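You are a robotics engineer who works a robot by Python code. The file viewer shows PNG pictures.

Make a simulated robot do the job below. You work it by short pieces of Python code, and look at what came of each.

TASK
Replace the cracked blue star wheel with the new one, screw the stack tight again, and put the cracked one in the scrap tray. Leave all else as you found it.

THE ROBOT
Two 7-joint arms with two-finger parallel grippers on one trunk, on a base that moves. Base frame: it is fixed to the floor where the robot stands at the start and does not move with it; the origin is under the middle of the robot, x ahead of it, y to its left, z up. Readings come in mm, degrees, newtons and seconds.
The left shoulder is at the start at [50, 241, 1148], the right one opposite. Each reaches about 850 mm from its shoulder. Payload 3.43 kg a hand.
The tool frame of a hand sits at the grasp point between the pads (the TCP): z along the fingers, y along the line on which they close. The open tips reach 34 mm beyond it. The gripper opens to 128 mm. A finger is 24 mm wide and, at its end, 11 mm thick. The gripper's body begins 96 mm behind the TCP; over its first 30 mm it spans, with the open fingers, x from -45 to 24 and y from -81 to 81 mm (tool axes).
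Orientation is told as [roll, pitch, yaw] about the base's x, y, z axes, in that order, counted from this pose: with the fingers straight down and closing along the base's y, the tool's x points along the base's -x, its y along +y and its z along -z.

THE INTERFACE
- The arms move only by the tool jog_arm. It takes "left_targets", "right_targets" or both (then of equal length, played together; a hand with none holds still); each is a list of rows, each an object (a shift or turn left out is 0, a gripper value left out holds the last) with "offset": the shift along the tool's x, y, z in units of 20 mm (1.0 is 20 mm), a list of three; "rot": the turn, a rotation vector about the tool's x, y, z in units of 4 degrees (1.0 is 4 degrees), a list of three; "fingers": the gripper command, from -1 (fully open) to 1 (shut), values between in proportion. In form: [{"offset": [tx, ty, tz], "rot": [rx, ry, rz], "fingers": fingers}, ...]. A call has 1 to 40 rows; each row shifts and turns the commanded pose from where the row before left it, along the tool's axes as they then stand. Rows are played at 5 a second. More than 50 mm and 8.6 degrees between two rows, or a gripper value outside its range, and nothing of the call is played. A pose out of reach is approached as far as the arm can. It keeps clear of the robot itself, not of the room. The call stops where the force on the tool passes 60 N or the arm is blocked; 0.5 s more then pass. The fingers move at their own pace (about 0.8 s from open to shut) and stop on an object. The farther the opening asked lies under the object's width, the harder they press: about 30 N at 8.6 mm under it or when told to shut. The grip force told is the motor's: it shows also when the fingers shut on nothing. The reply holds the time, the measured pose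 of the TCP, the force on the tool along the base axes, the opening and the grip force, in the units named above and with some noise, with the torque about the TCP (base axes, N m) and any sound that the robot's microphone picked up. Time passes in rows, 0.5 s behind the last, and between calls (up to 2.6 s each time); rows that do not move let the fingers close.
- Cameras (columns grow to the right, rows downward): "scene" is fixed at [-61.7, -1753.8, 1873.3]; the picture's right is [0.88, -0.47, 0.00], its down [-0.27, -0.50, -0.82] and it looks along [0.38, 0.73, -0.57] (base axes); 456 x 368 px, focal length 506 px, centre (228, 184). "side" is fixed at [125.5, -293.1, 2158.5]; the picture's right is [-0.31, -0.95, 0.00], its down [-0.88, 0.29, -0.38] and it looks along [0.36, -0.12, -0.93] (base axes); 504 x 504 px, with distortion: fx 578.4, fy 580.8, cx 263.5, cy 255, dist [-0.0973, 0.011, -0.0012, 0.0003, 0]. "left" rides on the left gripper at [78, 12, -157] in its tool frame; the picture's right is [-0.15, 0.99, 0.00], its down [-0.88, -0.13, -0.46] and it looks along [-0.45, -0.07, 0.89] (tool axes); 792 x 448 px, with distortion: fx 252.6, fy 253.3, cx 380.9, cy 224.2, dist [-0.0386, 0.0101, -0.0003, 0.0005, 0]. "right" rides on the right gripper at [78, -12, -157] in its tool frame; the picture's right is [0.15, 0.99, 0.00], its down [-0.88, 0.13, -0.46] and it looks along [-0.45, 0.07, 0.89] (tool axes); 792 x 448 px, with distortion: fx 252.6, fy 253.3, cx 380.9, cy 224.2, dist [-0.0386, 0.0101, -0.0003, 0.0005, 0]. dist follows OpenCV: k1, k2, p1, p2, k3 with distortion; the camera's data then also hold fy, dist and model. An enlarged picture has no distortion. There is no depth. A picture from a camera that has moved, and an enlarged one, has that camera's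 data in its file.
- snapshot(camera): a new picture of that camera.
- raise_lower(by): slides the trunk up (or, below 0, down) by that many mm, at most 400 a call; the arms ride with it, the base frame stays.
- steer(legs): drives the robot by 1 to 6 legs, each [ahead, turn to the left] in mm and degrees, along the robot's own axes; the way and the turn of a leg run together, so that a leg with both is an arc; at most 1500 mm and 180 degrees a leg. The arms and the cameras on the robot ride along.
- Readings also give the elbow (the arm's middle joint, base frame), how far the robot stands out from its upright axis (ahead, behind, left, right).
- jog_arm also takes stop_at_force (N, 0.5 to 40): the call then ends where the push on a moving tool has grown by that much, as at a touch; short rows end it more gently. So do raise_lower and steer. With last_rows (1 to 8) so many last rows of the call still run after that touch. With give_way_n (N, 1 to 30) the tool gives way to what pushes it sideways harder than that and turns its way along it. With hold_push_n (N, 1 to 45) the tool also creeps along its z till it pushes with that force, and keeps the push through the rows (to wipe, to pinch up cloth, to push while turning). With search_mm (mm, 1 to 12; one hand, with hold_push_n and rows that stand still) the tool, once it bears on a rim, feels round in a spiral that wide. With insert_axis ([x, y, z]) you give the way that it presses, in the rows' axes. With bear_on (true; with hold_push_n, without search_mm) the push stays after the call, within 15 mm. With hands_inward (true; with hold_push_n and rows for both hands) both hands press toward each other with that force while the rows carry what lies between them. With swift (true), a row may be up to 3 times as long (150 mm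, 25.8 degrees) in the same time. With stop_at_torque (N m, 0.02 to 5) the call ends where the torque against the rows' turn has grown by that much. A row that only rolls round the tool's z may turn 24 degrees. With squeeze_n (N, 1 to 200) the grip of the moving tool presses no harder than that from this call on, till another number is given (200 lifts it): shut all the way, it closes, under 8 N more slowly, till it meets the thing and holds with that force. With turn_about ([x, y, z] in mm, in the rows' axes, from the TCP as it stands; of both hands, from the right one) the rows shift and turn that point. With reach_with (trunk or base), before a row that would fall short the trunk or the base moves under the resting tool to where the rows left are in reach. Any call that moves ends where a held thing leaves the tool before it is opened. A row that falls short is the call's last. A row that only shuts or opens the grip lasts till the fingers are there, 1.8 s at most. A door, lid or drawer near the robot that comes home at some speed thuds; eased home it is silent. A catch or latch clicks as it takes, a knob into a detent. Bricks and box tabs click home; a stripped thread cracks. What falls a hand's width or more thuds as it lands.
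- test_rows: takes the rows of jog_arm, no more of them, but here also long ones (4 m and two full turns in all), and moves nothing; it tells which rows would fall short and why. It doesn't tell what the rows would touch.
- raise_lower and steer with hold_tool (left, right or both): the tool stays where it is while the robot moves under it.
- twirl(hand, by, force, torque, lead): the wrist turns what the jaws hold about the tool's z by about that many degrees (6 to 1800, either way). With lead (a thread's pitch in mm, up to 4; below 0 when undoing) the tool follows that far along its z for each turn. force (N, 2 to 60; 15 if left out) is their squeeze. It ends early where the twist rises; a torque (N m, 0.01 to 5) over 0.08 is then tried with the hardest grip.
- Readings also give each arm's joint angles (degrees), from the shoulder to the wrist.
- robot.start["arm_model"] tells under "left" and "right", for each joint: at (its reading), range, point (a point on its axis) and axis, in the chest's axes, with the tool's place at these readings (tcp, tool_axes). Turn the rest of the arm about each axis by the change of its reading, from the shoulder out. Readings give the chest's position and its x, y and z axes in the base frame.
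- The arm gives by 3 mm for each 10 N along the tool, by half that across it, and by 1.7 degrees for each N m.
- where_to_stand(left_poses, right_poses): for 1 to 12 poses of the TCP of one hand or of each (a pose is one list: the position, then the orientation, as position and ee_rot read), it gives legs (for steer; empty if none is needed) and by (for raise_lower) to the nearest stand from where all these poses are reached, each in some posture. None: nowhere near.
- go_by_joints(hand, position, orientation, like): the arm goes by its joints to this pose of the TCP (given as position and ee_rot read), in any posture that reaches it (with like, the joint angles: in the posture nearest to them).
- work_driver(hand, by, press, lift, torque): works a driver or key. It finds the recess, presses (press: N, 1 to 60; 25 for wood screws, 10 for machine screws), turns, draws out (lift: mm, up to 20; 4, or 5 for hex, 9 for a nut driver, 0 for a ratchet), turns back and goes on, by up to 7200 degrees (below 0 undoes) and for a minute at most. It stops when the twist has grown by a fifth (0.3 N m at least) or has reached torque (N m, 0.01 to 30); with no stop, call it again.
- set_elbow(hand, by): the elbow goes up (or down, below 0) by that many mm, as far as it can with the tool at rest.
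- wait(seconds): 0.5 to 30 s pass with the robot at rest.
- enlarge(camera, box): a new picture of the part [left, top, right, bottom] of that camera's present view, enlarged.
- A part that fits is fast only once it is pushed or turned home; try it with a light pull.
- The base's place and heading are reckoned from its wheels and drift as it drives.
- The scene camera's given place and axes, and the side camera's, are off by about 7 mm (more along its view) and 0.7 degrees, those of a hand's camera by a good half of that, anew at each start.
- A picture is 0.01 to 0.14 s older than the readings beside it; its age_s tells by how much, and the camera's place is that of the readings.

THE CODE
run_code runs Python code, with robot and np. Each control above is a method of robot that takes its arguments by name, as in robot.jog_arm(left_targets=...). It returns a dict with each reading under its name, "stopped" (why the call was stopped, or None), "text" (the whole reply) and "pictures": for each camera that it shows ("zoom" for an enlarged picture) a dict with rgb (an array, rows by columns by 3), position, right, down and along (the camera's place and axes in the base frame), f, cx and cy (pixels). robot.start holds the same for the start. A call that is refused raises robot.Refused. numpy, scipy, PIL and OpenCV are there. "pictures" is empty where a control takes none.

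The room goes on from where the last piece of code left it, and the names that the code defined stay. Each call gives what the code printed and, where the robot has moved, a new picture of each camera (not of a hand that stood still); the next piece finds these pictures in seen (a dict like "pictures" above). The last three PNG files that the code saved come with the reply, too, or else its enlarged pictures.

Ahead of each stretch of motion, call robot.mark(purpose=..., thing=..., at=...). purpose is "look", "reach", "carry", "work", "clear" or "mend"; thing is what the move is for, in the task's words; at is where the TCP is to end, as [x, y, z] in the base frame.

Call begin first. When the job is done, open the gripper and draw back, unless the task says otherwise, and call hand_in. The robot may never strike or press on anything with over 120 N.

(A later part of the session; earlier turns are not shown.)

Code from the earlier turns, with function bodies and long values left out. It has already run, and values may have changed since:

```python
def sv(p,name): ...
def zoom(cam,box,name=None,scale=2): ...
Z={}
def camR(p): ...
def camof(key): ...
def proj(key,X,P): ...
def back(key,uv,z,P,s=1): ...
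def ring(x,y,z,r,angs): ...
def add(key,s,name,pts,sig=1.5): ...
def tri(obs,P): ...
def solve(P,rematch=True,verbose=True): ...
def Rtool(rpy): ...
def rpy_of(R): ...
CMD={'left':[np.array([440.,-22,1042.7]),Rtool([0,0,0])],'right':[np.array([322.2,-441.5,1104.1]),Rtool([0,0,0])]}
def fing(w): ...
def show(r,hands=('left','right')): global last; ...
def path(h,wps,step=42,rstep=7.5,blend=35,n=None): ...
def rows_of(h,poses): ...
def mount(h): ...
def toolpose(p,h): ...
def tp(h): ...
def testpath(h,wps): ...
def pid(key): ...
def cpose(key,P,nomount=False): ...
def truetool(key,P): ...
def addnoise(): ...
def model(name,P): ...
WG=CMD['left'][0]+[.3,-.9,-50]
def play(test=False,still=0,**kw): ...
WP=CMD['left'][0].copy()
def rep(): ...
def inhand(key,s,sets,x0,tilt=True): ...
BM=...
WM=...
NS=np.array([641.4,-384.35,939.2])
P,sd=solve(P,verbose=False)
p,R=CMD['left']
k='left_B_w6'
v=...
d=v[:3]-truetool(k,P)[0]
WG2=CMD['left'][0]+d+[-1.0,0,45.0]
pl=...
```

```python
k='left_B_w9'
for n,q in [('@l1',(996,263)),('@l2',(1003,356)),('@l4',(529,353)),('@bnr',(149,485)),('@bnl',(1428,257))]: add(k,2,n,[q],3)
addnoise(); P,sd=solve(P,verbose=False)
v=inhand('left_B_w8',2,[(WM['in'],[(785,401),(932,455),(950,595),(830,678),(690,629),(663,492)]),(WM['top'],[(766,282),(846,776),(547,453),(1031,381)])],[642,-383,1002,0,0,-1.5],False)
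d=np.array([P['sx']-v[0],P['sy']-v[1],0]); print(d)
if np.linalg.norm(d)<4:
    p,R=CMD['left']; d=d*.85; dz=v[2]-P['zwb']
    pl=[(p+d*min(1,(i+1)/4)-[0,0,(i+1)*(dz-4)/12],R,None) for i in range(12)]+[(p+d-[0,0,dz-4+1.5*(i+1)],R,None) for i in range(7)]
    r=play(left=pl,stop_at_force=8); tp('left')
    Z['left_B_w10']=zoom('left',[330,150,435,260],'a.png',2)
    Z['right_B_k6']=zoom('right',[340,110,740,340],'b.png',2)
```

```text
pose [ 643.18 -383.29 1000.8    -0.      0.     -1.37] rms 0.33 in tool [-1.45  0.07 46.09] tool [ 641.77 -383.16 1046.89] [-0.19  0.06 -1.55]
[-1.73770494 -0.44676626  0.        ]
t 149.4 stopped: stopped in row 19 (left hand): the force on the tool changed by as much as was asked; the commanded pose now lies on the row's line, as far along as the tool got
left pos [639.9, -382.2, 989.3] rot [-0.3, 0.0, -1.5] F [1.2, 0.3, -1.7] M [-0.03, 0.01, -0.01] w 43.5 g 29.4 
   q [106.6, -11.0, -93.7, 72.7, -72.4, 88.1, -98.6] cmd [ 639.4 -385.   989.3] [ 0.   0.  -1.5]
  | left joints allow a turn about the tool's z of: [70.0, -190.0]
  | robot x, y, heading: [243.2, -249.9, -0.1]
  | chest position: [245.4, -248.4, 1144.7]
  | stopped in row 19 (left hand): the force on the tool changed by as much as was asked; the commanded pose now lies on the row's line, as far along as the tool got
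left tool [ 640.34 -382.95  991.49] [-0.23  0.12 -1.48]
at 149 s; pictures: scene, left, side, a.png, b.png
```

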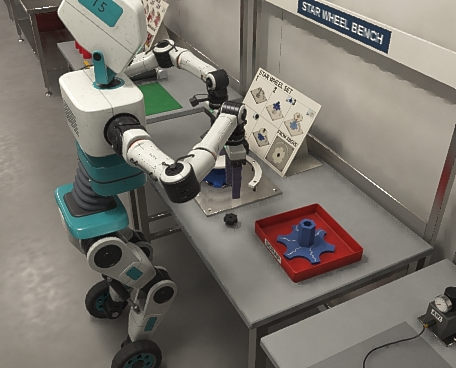

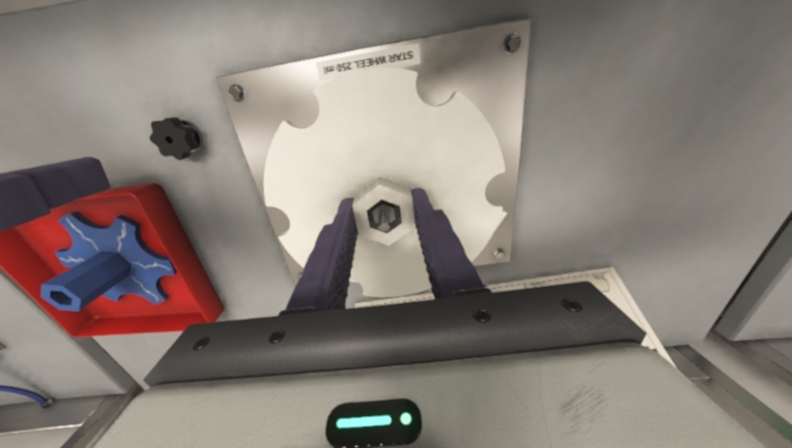

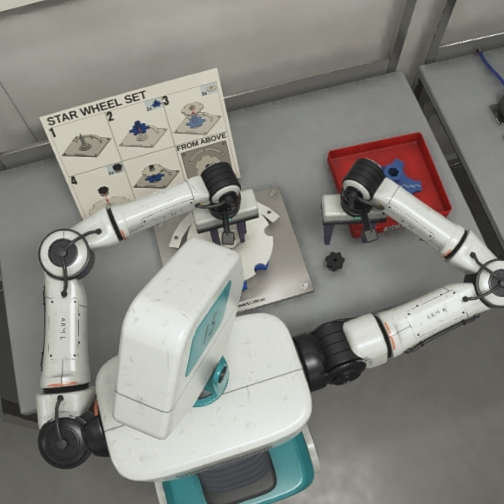

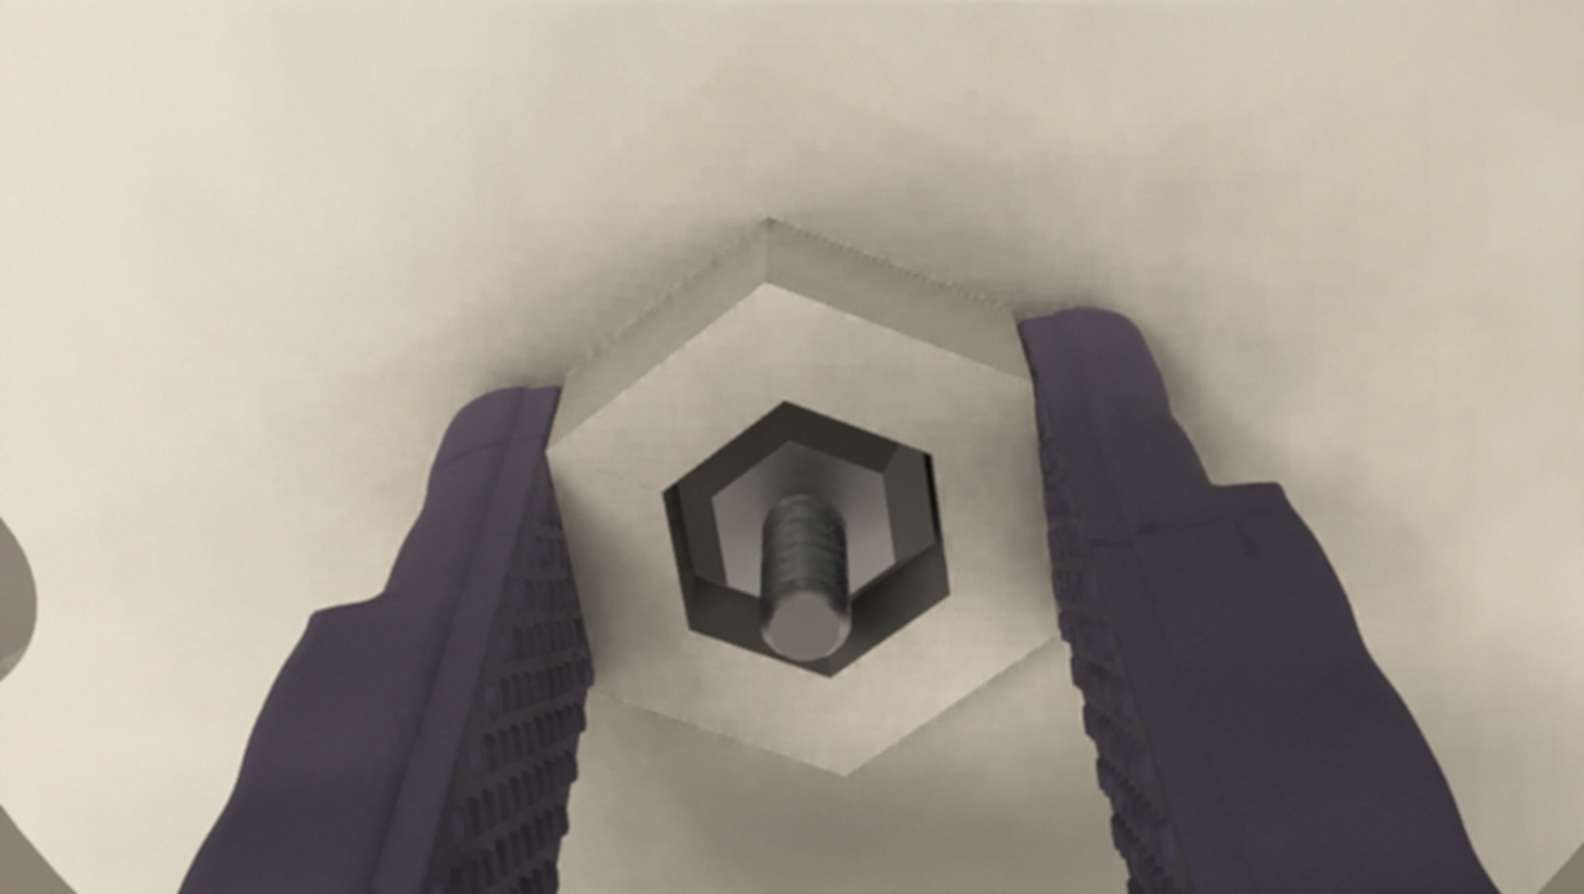

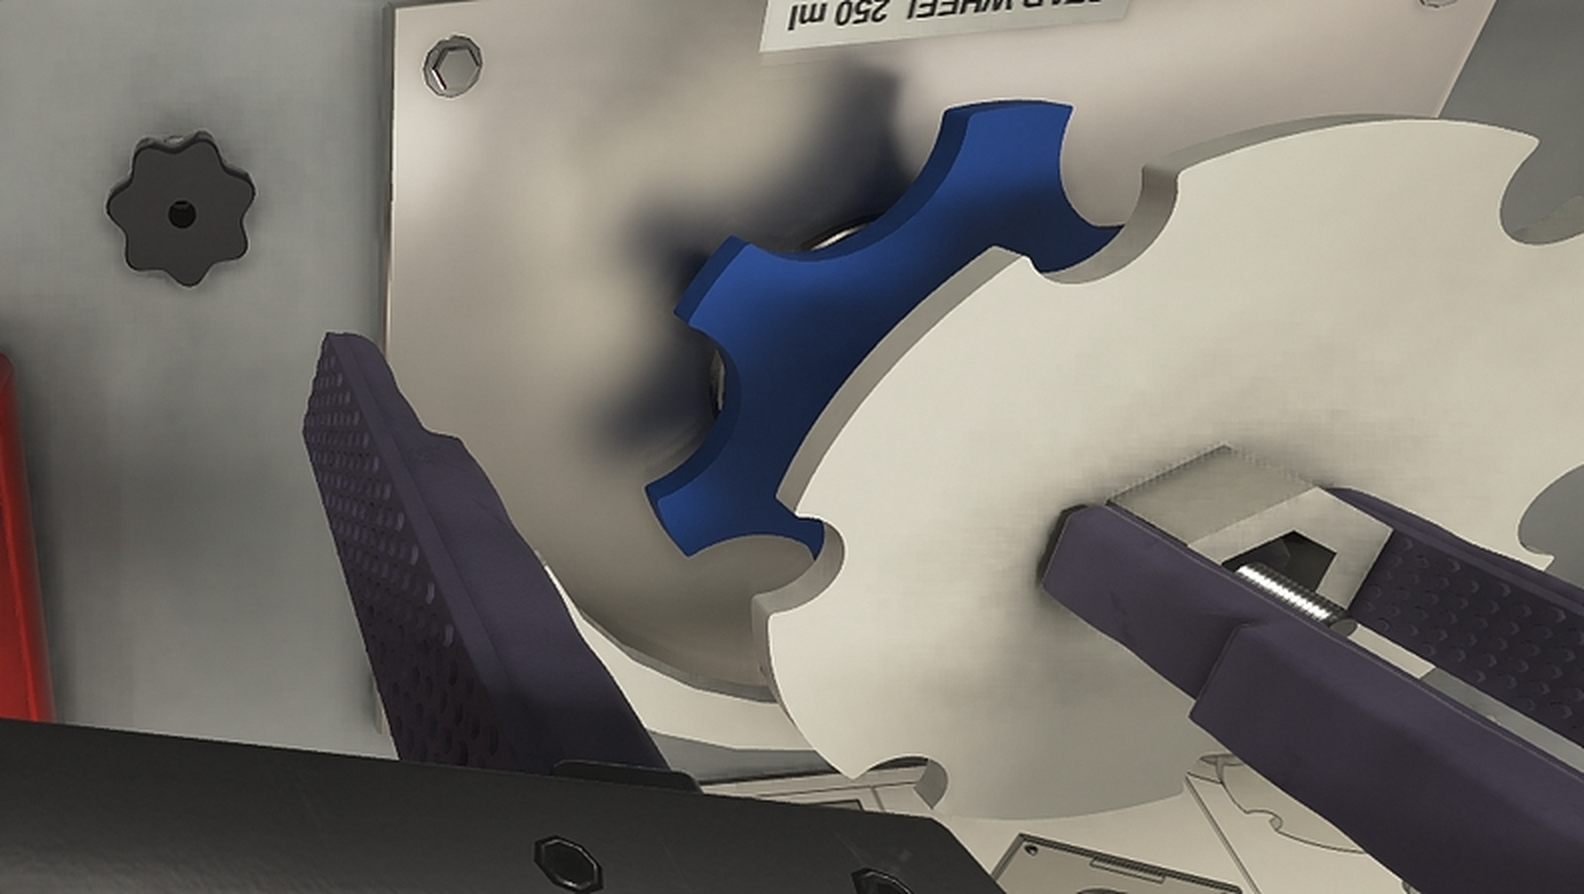

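```python
robot.mark(purpose='clear',thing='white star wheel',at=[610,-85,1020])
p,R=CMD['left']
pl=[(p,R,72)]+path('left',[([p[0],p[1],1062],-1.5,72),([610,-85,1020],-1.5,72)],blend=24,step=40)
print(np.round([q[0] for q in pl]))
r=play(left=pl)
kp=back('right_B_k6',(182,214),P['zt']+P['zk']-P['zwh'],P,2); tt,Rt=truetool('right_B_k6',P); print(kp,tt,rpy_of(Rt))
an=[]
for q in [(192,287),(130,265),(108,208),(146,146),(208,139),(255,192),(246,253)]:
    X=back('right_B_k6',q,kp[2],P,2)-kp; an.append(np.degrees(np.arctan2(X[1],X[0])))
ph=np.degrees(np.angle(np.mean(np.exp(7j*np.radians(an)))))/7; print('lobe phase',ph)
KG=CMD['right'][0]+(kp-tt)+[0,0,13]; print(KG)
robot.mark(purpose='reach',thing='knob',at=KG.tolist())
r=play(right=path('right',[(KG+[0,0,50],-14.5,62),(KG,-14.5,62)],step=30)); tp('right')
Z['right_B_k7']=zoom('right',[320,160,430,260],'a.png',2)
```

```text
[[ 639. -385.  989.]
 [ 639. -385. 1004.]
 [ 639. -385. 1035.]
 [ 637. -363. 1059.]
 [ 633. -324. 1053.]
 [ 630. -285. 1048.]
 [ 626. -246. 1043.]
 [ 622. -207. 1037.]
 [ 618. -169. 1032.]
 [ 614. -130. 1026.]
 [ 611. -100. 1022.]
 [ 610.  -85. 1020.]]
t 152.7 stopped: None
left pos [608.9, -83.0, 1020.4] rot [-0.4, 0.0, -1.6] F [-0.3, 0.0, 0.3] M [0.01, 0.01, -0.02] w 71.5 g 0.0 
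   q [109.2, 46.0, -89.6, 119.6, -71.2, 95.3, -106.9] cmd [ 610.  -85. 1020.] [ 0.   0.  -1.5]
  | left joints allow a turn about the tool's z of: [70.0, -300.0]
  | robot x, y, heading: [243.3, -249.9, -0.1]
  | chest position: [246.1, -248.3, 1145.1]
[ 558.75760459 -620.03656254  850.41942381] [ 560.3874627  -631.04759656  997.96430003] [ 1.31314163e-02  1.01817995e-01 -1.49790493e+01]
lobe phase -0.34503493609498326
[ 558.3701419  -618.98896598  865.45512378]
t 154.7 stopped: None
right pos [557.7, -618.5, 865.8] rot [0.0, 0.0, -14.9] F [-0.4, 0.2, -0.6] M [0.01, 0.0, 0.01] w 61.8 g 0.1 
   q [-25.5, 94.4, 14.1, 129.5, -94.2, 78.7, -123.7] cmd [ 558.4 -619.   865.5] [  0.    0.  -14.5]
  | right joints allow a turn about the tool's z of: [290.0, -40.0]
  | robot x, y, heading: [243.3, -249.9, -0.1]
  | chest position: [246.1, -248.2, 1145.1]
right tool [ 557.94 -619.83  865.6 ] [ -0.03  -0.   -14.97]
at 155 s; pictures: scene, right, left, side, a.png
```

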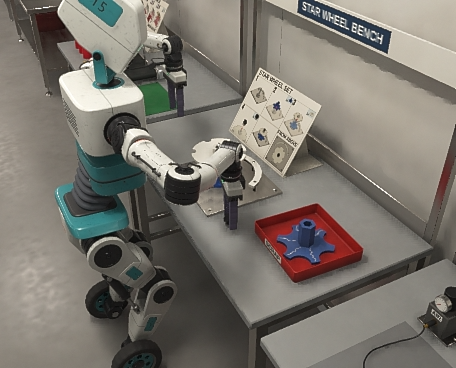

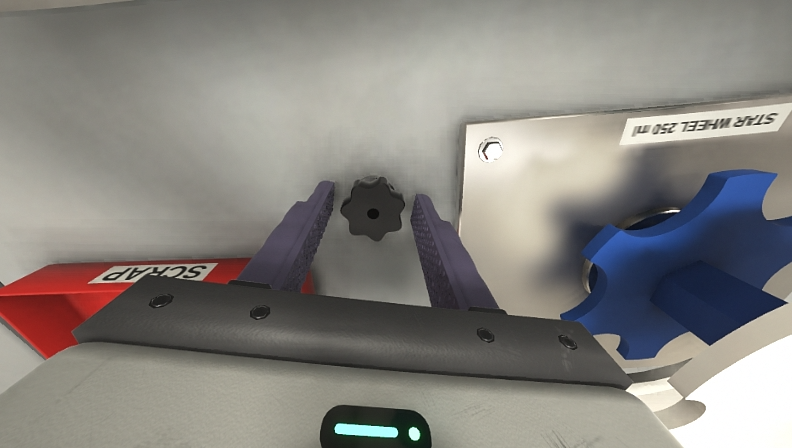

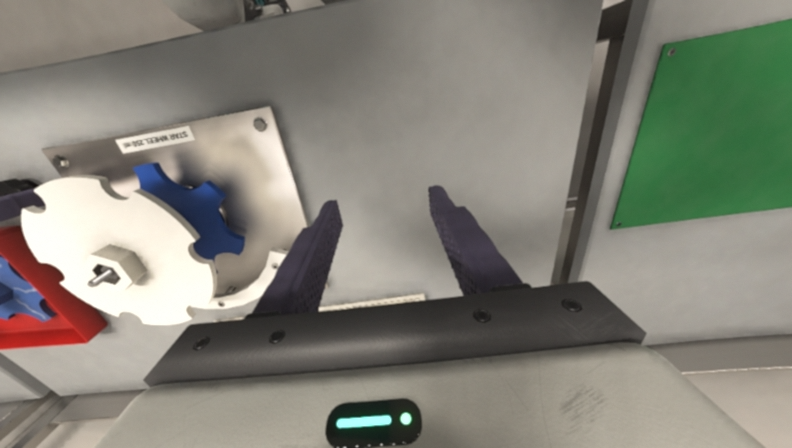

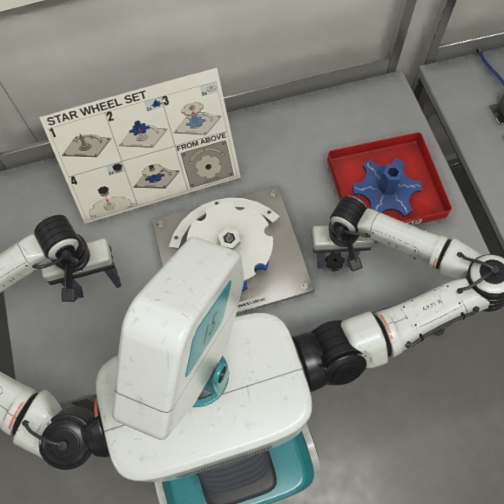

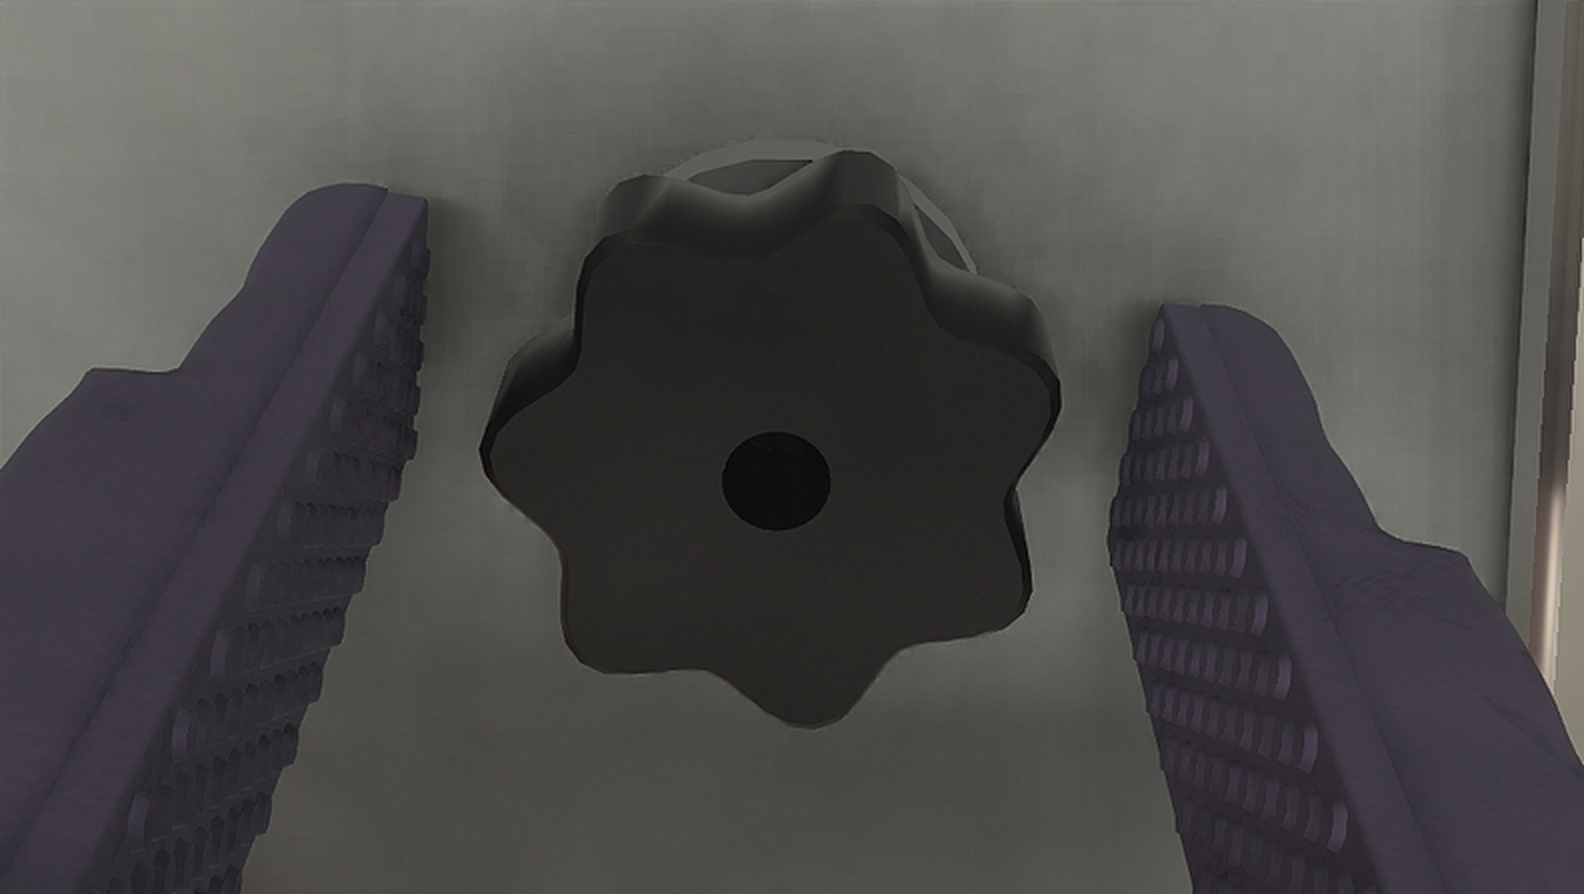

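```python
tt,Rt=truetool('right_B_k7',P)
for z in (850,851,852): print(Rt.T@(back('right_B_k7',(776.5,481),z,P,2)-tt))
Z['left_B_st']=zoom('left',[40,225,170,320])
p,R=CMD['right']
r=play(right=[(p,R,0)],still=2)
Z['right_B_k8']=zoom('right',[320,160,430,260])
if 44<r['right_grip_width']<48:
    robot.mark(purpose='carry',thing='knob',at=[641.3,-383.8,1024])
    pr=path('right',[([p[0]+3,p[1]+8,985],-14.5),([585,-535,1055],-14.5),([641.3,-383.6,1047],-14.5)],blend=35,step=40)
    print(np.round([q[0] for q in pr]))
    rt=play(test=True,right=pr)
    if 'every row' in rt['text']:
        r=play(right=pr); tp('right')
        Z['right_B_k9']=zoom('right',[240,55,530,295],'a.png',2)
        Z['left_B_k9']=zoom('left',[20,225,170,340],'b.png',2)
        Z['scene_k9']=zoom('scene',[200,125,240,157],'c.png',3)
```

```text
[-1.60109755  0.2090681  15.59981043]
[-1.14092418  0.16502579 14.59979844]
[-0.68075081  0.12098348 13.59978645]
t 155.8 stopped: None
right pos [557.9, -618.5, 865.8] rot [0.0, -0.1, -14.9] F [0.2, -0.4, 0.4] M [-0.01, 0.02, 0.0] w 46.1 g 29.9 
   q [-25.5, 94.4, 14.1, 129.5, -94.2, 78.7, -123.8] cmd [ 558.4 -619.   865.5] [  0.    0.  -14.5]
  | left_mean force: [-0.11, -0.13, -0.11]
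  | right_mean force: [-0.11, -0.43, -0.11]
  | right joints allow a turn about the tool's z of: [290.0, -40.0]
  | robot x, y, heading: [243.3, -249.9, -0.1]
  | chest position: [246.1, -248.2, 1145.1]
[[ 559. -618.  880.]
 [ 559. -616.  908.]
 [ 560. -614.  945.]
 [ 563. -606.  981.]
 [ 570. -584. 1009.]
 [ 578. -558. 1034.]
 [ 588. -527. 1051.]
 [ 601. -493. 1053.]
 [ 614. -458. 1051.]
 [ 626. -423. 1049.]
 [ 636. -397. 1048.]
 [ 641. -384. 1047.]]
every row is in reach
t 158.7 stopped: None
right pos [643.5, -383.6, 1046.1] rot [0.0, 0.0, -15.0] F [-0.7, 0.6, -0.8] M [-0.01, -0.03, -0.03] w 46.1 g 29.4 
   q [-47.8, 146.7, 64.8, 108.4, -56.8, 80.9, -100.6] cmd [ 641.3 -383.6 1047. ] [  0.    0.  -14.5]
  | right joints allow a turn about the tool's z of: [270.0, -70.0]
  | robot x, y, heading: [243.3, -249.9, -0.1]
  | chest position: [246.2, -248.3, 1144.6]
right tool [ 642.22 -385.41 1044.68] [ -0.02   0.16 -15.  ]
at 159 s; pictures: scene, right, side, a.png, b.png, c.png
```

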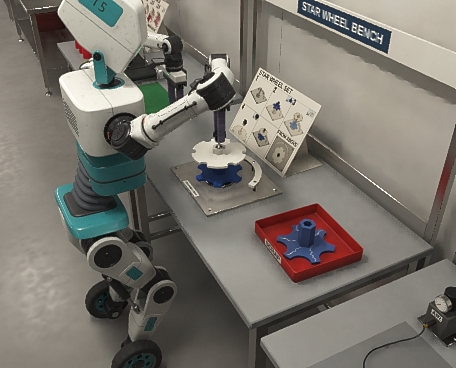

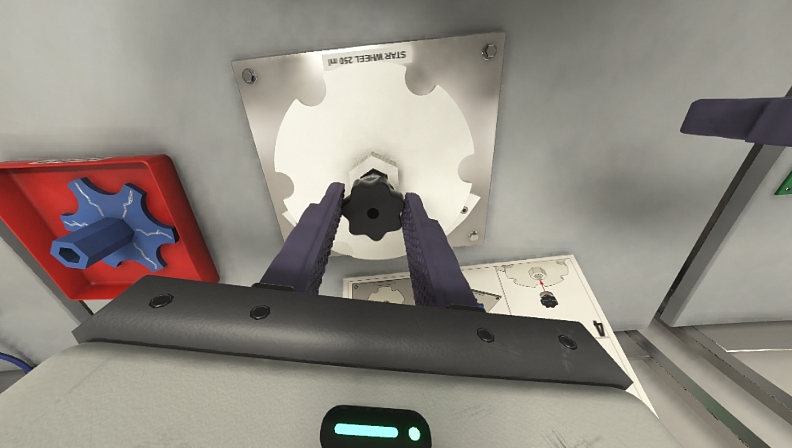

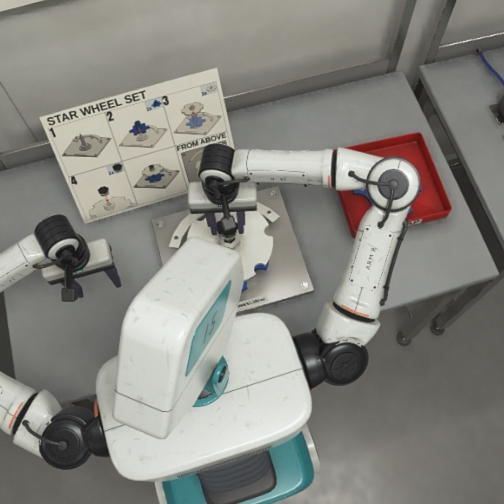

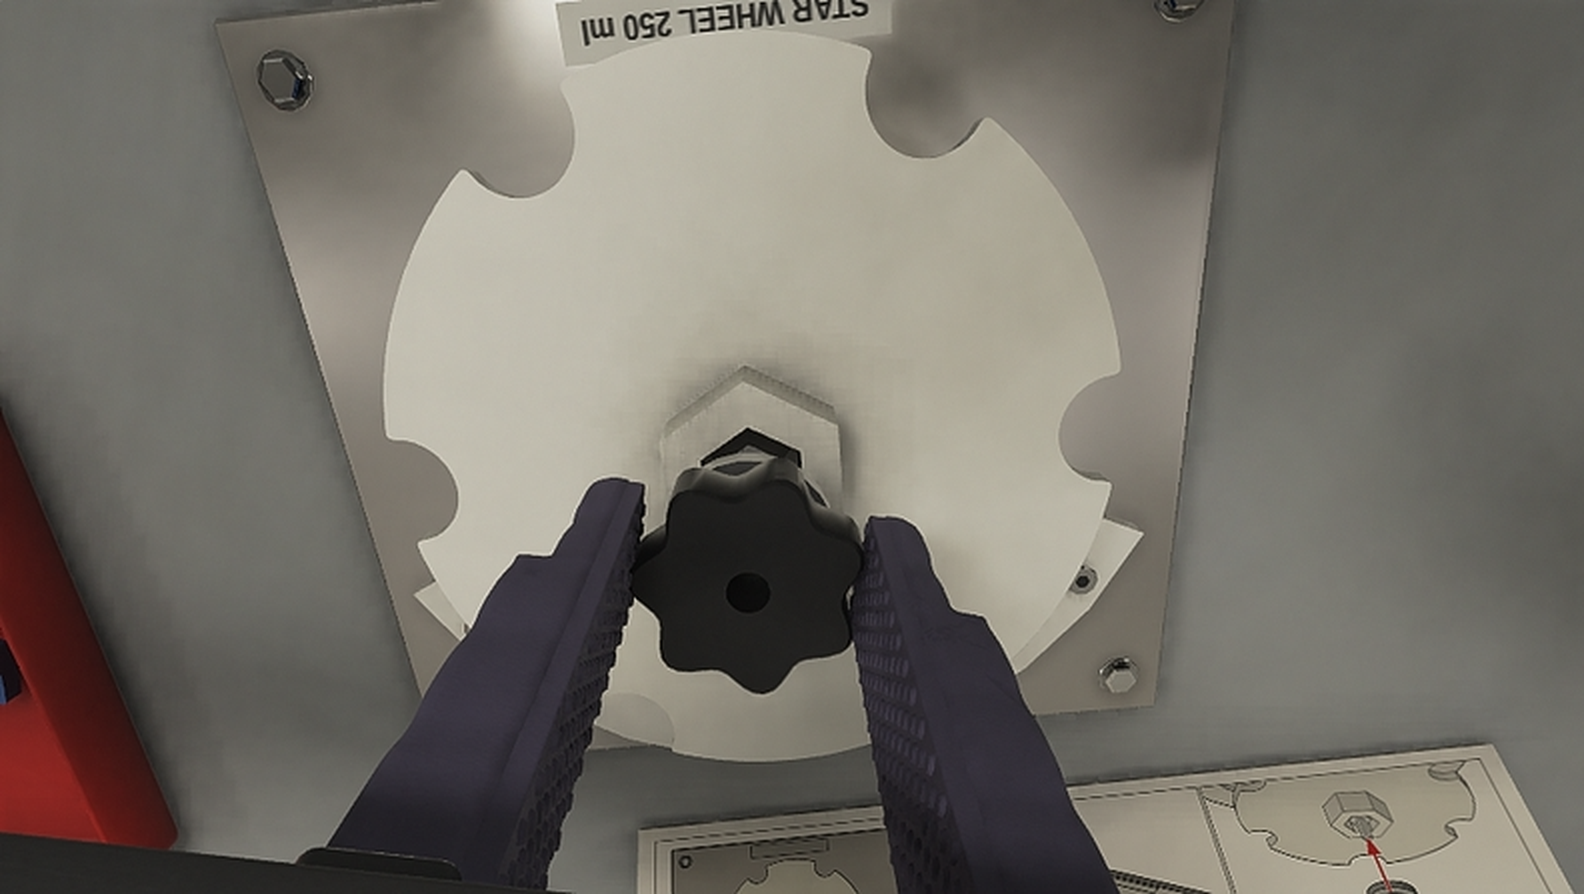

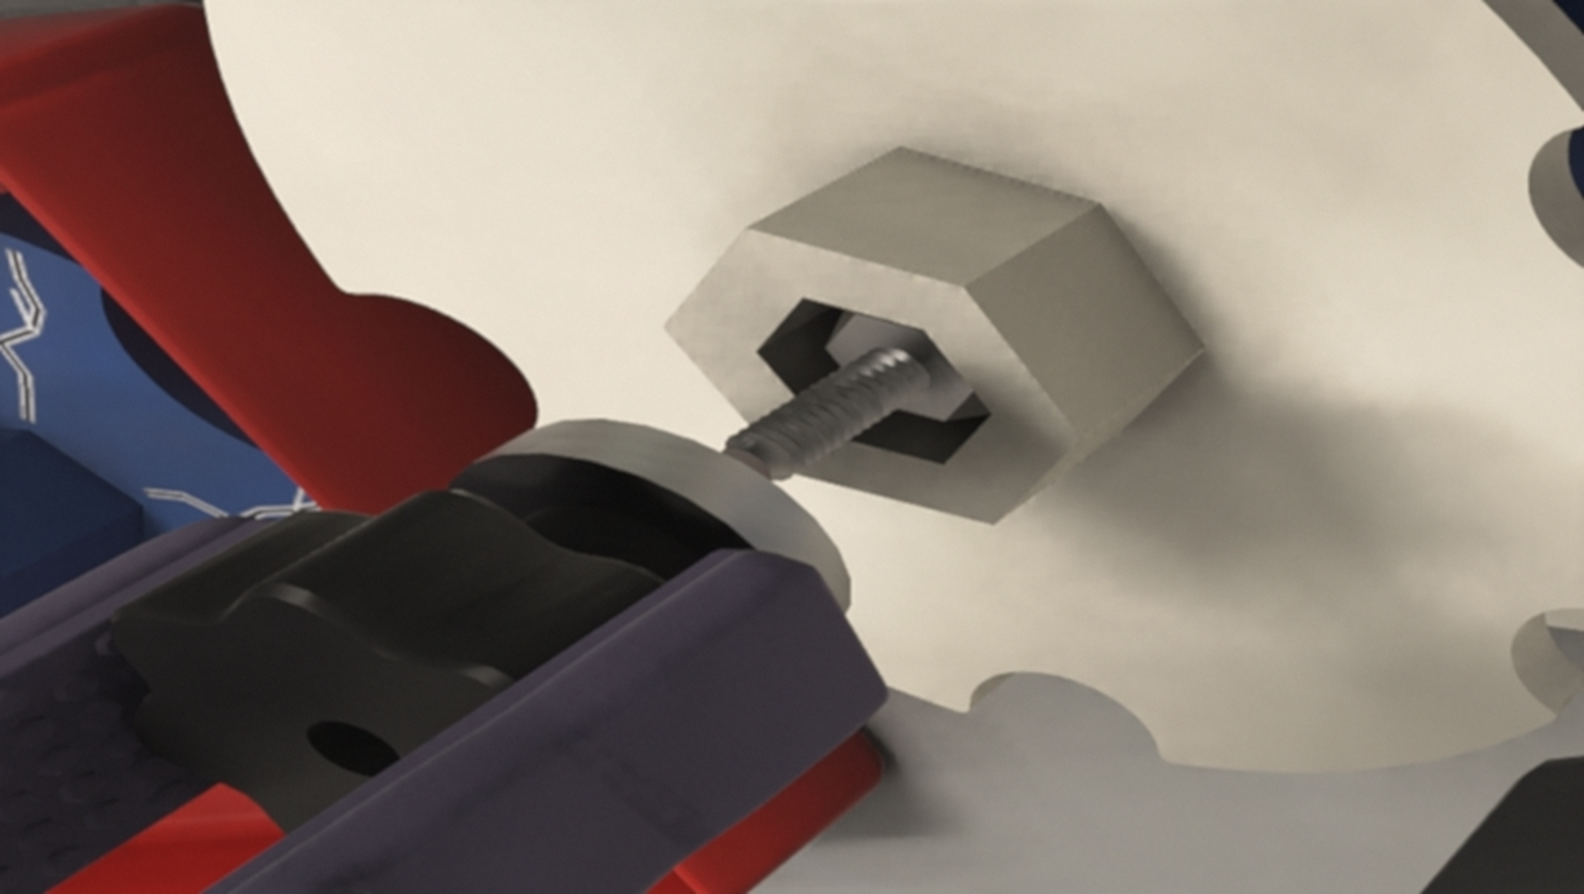

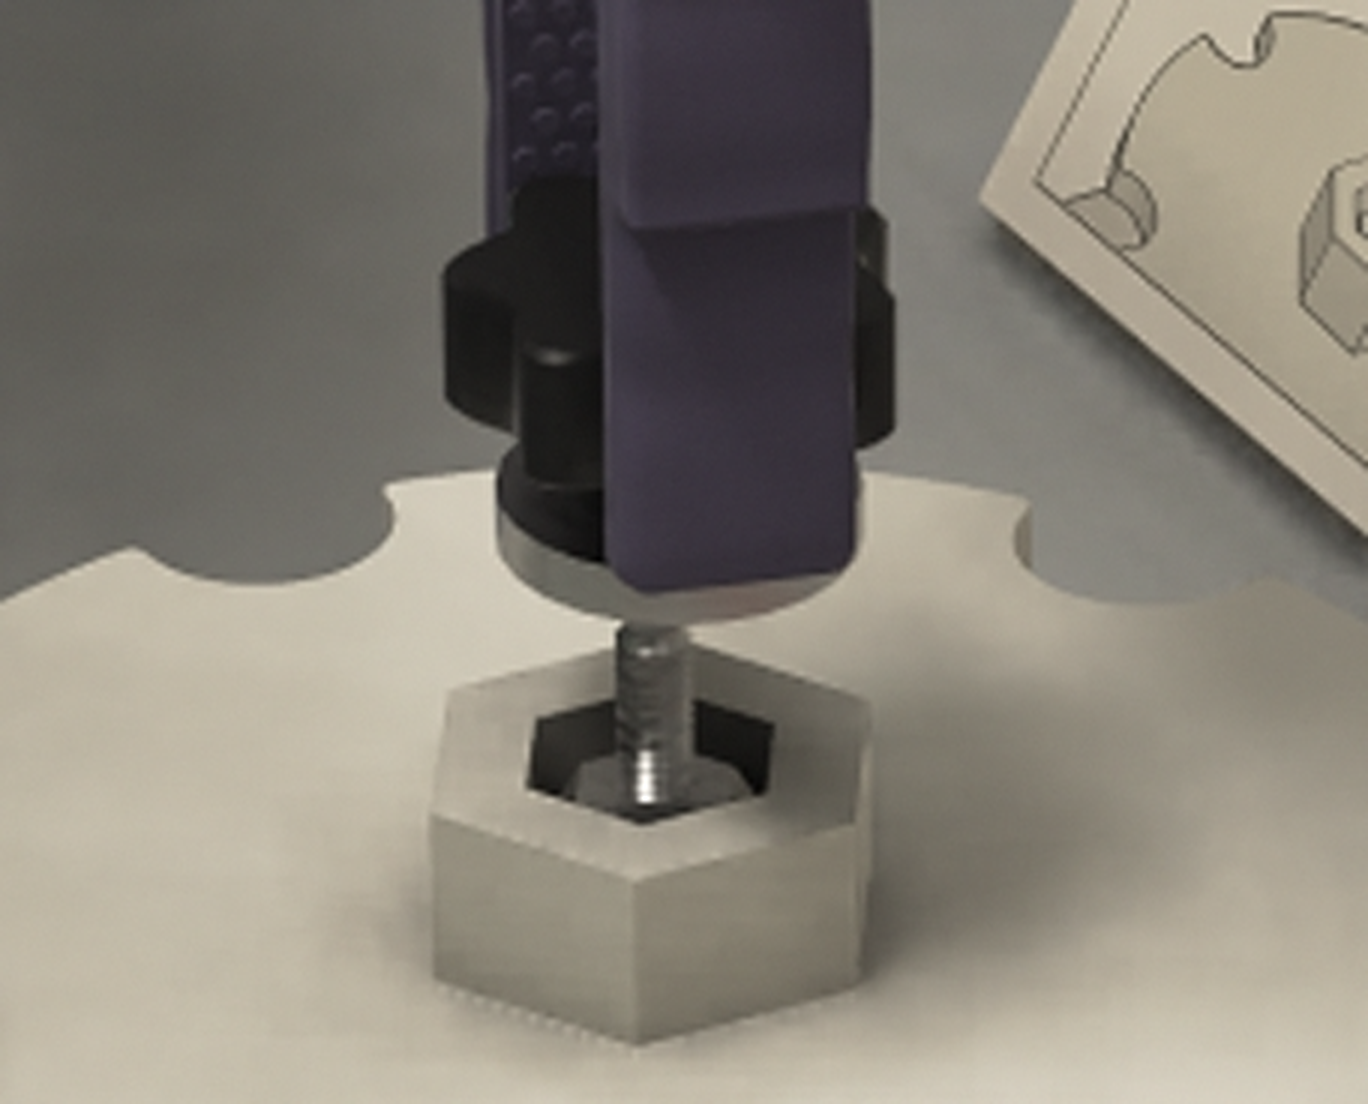

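```python
k='right_B_k9'
add(k,2,'w.tt',[(461,169),(871,50),(989,118),(1121,373),(1112,483),(417,543),(386,437)],2.5)
add(k,2,'w.in',[(748,428),(802,456)],2.5); add(k,2,'w.top',[(744,382),(838,425)],3); add(k,2,'@bnr',[(277,79)],2)
k='left_B_k9'
add(k,2,'w.top',[(750,227),(965,287),(1079,447),(995,524),(664,327)],3)
add(k,2,'w.in',[(804,297),(924,329),(991,414),(945,464),(757,351)],3)
add(k,2,'w.base',[(900,146),(1102,203),(1205,349)],3)
add(k,2,'w.tt',[(342,292),(968,714),(1162,762)],4)
addnoise(); P,sd=solve(P,verbose=False); rep()
K=tri([('right_B_k9',2,(748,593)),('left_B_k9',2,(353,749))],P); print('knob top',K,K[:2]-[P['sx'],P['sy']])
print(2*proj('right_B_k9',K,P),2*proj('left_B_k9',K,P))
tt,Rt=truetool('right_B_k9',P); print(tt,rpy_of(Rt),Rt.T@(K-tt))
print('scene: washer centre pred',3*proj('scene_k9',K-[0,0,29],P),'stud pred',3*proj('scene_k9',[P['sx'],P['sy'],985],P),' seen 679, 654')
Z['side_k9']=zoom('side',[208,210,252,254],'a.png',2)
print(2*proj('side_k9',K,P),2*proj('side_k9',[P['sx'],P['sy'],K[2]],P))
```

```text
{'sx': 641.38, 'sy': -383.8, 'sth': -1.45, 'wth': -1.48, 'hth': -1.57, 'zs': 968.65, 'sR': 9.29, 'zst': 987.79, 'zw': 952.17, 'zwh': 972.05, 'zwb': 944.04, 'zo': 857.71, 'zt': 818.06, 'zk': 1004.37, 'nx': 626.8, 'ny': -79.46, 'nth': 12.5, 'bH': 85.86, 'left_t2': 2.84, 'right_t2': 8.67}
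knob top [ 644.71519128 -384.65987287 1029.7756985 ] [ 3.33353855 -0.862549  ]
[[748.19206394 593.74901728]] [[352.51260553 747.69063358]]
[ 643.43512966 -384.37736975 1044.83999788] [  0.03392429   0.13175245 -15.00186561] [-1.34419693  0.04955227 15.06128018]
scene: washer centre pred [[685.24247951 513.10109278]] stud pred [[654.46420881 650.50856465]]  seen 679, 654
[[449.65200946 354.97165866]] [[451.01748109 388.42736905]]
at 159 s; pictures: a.png
```

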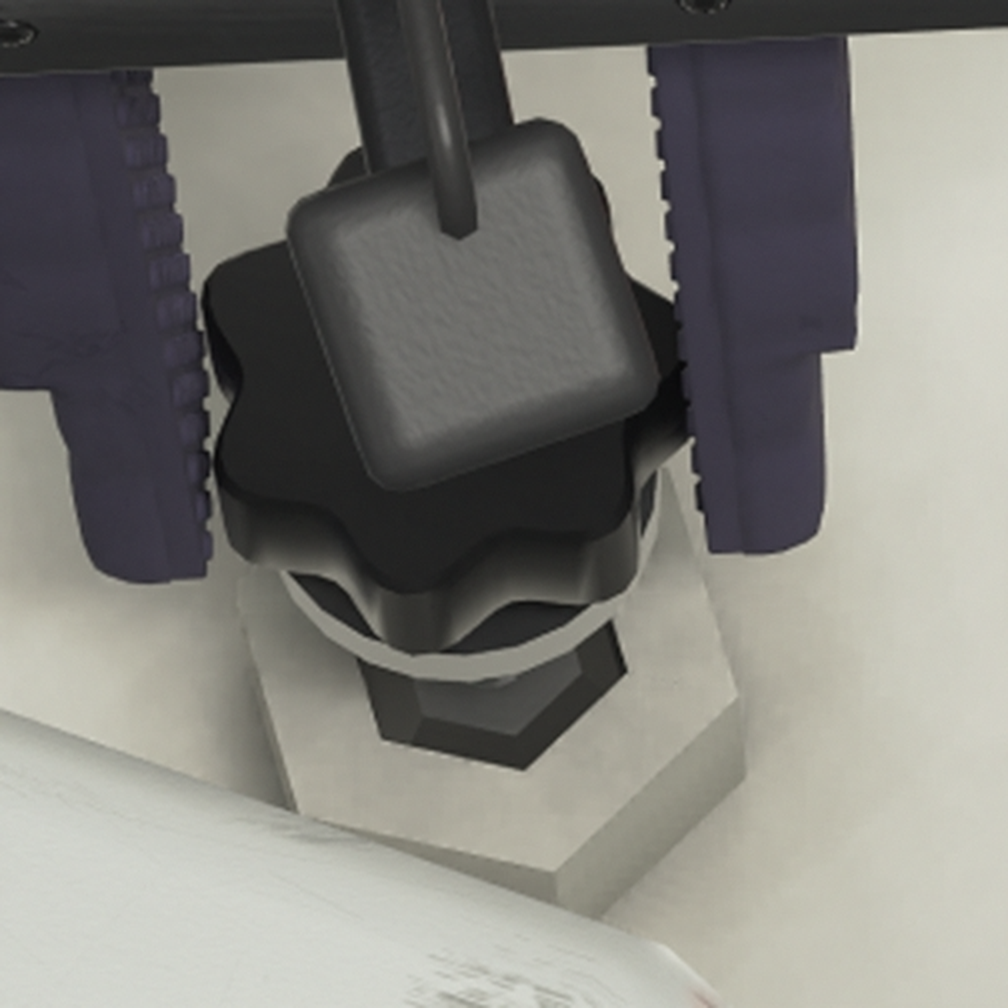

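```python
p,R=CMD['right']; d=np.array([-2.95,.8,0])
pr=[(p+d*min(1,(i+1)/2)-[0,0,1.5*(i+1)],R,None) for i in range(17)]
r=play(right=pr,stop_at_force=4); tp('right')
Z['right_B_k10']=zoom('right',[240,55,530,295],'a.png',2)
Z['left_B_k10']=zoom('left',[20,225,170,340],'b.png',2)
Z['scene_k10']=zoom('scene',[200,125,240,157],'c.png',3)
```

```text
t 162.2 stopped: stopped in row 15 (right hand): the force on the tool changed by as much as was asked; the commanded pose now lies on the row's line, as far along as the tool got
right pos [638.9, -382.8, 1025.5] rot [-0.1, -0.1, -14.9] F [0.4, -0.1, 0.1] M [-0.02, 0.04, 0.01] w 46.1 g 30.0 
   q [-48.9, 146.7, 63.2, 110.7, -58.7, 77.9, -99.3] cmd [ 638.3 -382.8 1025.5] [  0.    0.  -14.5]
  | right joints allow a turn about the tool's z of: [270.0, -80.0]
  | robot x, y, heading: [243.3, -249.9, -0.1]
  | chest position: [246.1, -248.2, 1144.6]
  | stopped in row 15 (right hand): the force on the tool changed by as much as was asked; the commanded pose now lies on the row's line, as far along as the tool got
right tool [ 639.59 -383.25 1023.53] [ -0.09   0.12 -14.94]
at 162 s; pictures: scene, right, side, a.png, b.png, c.png
```

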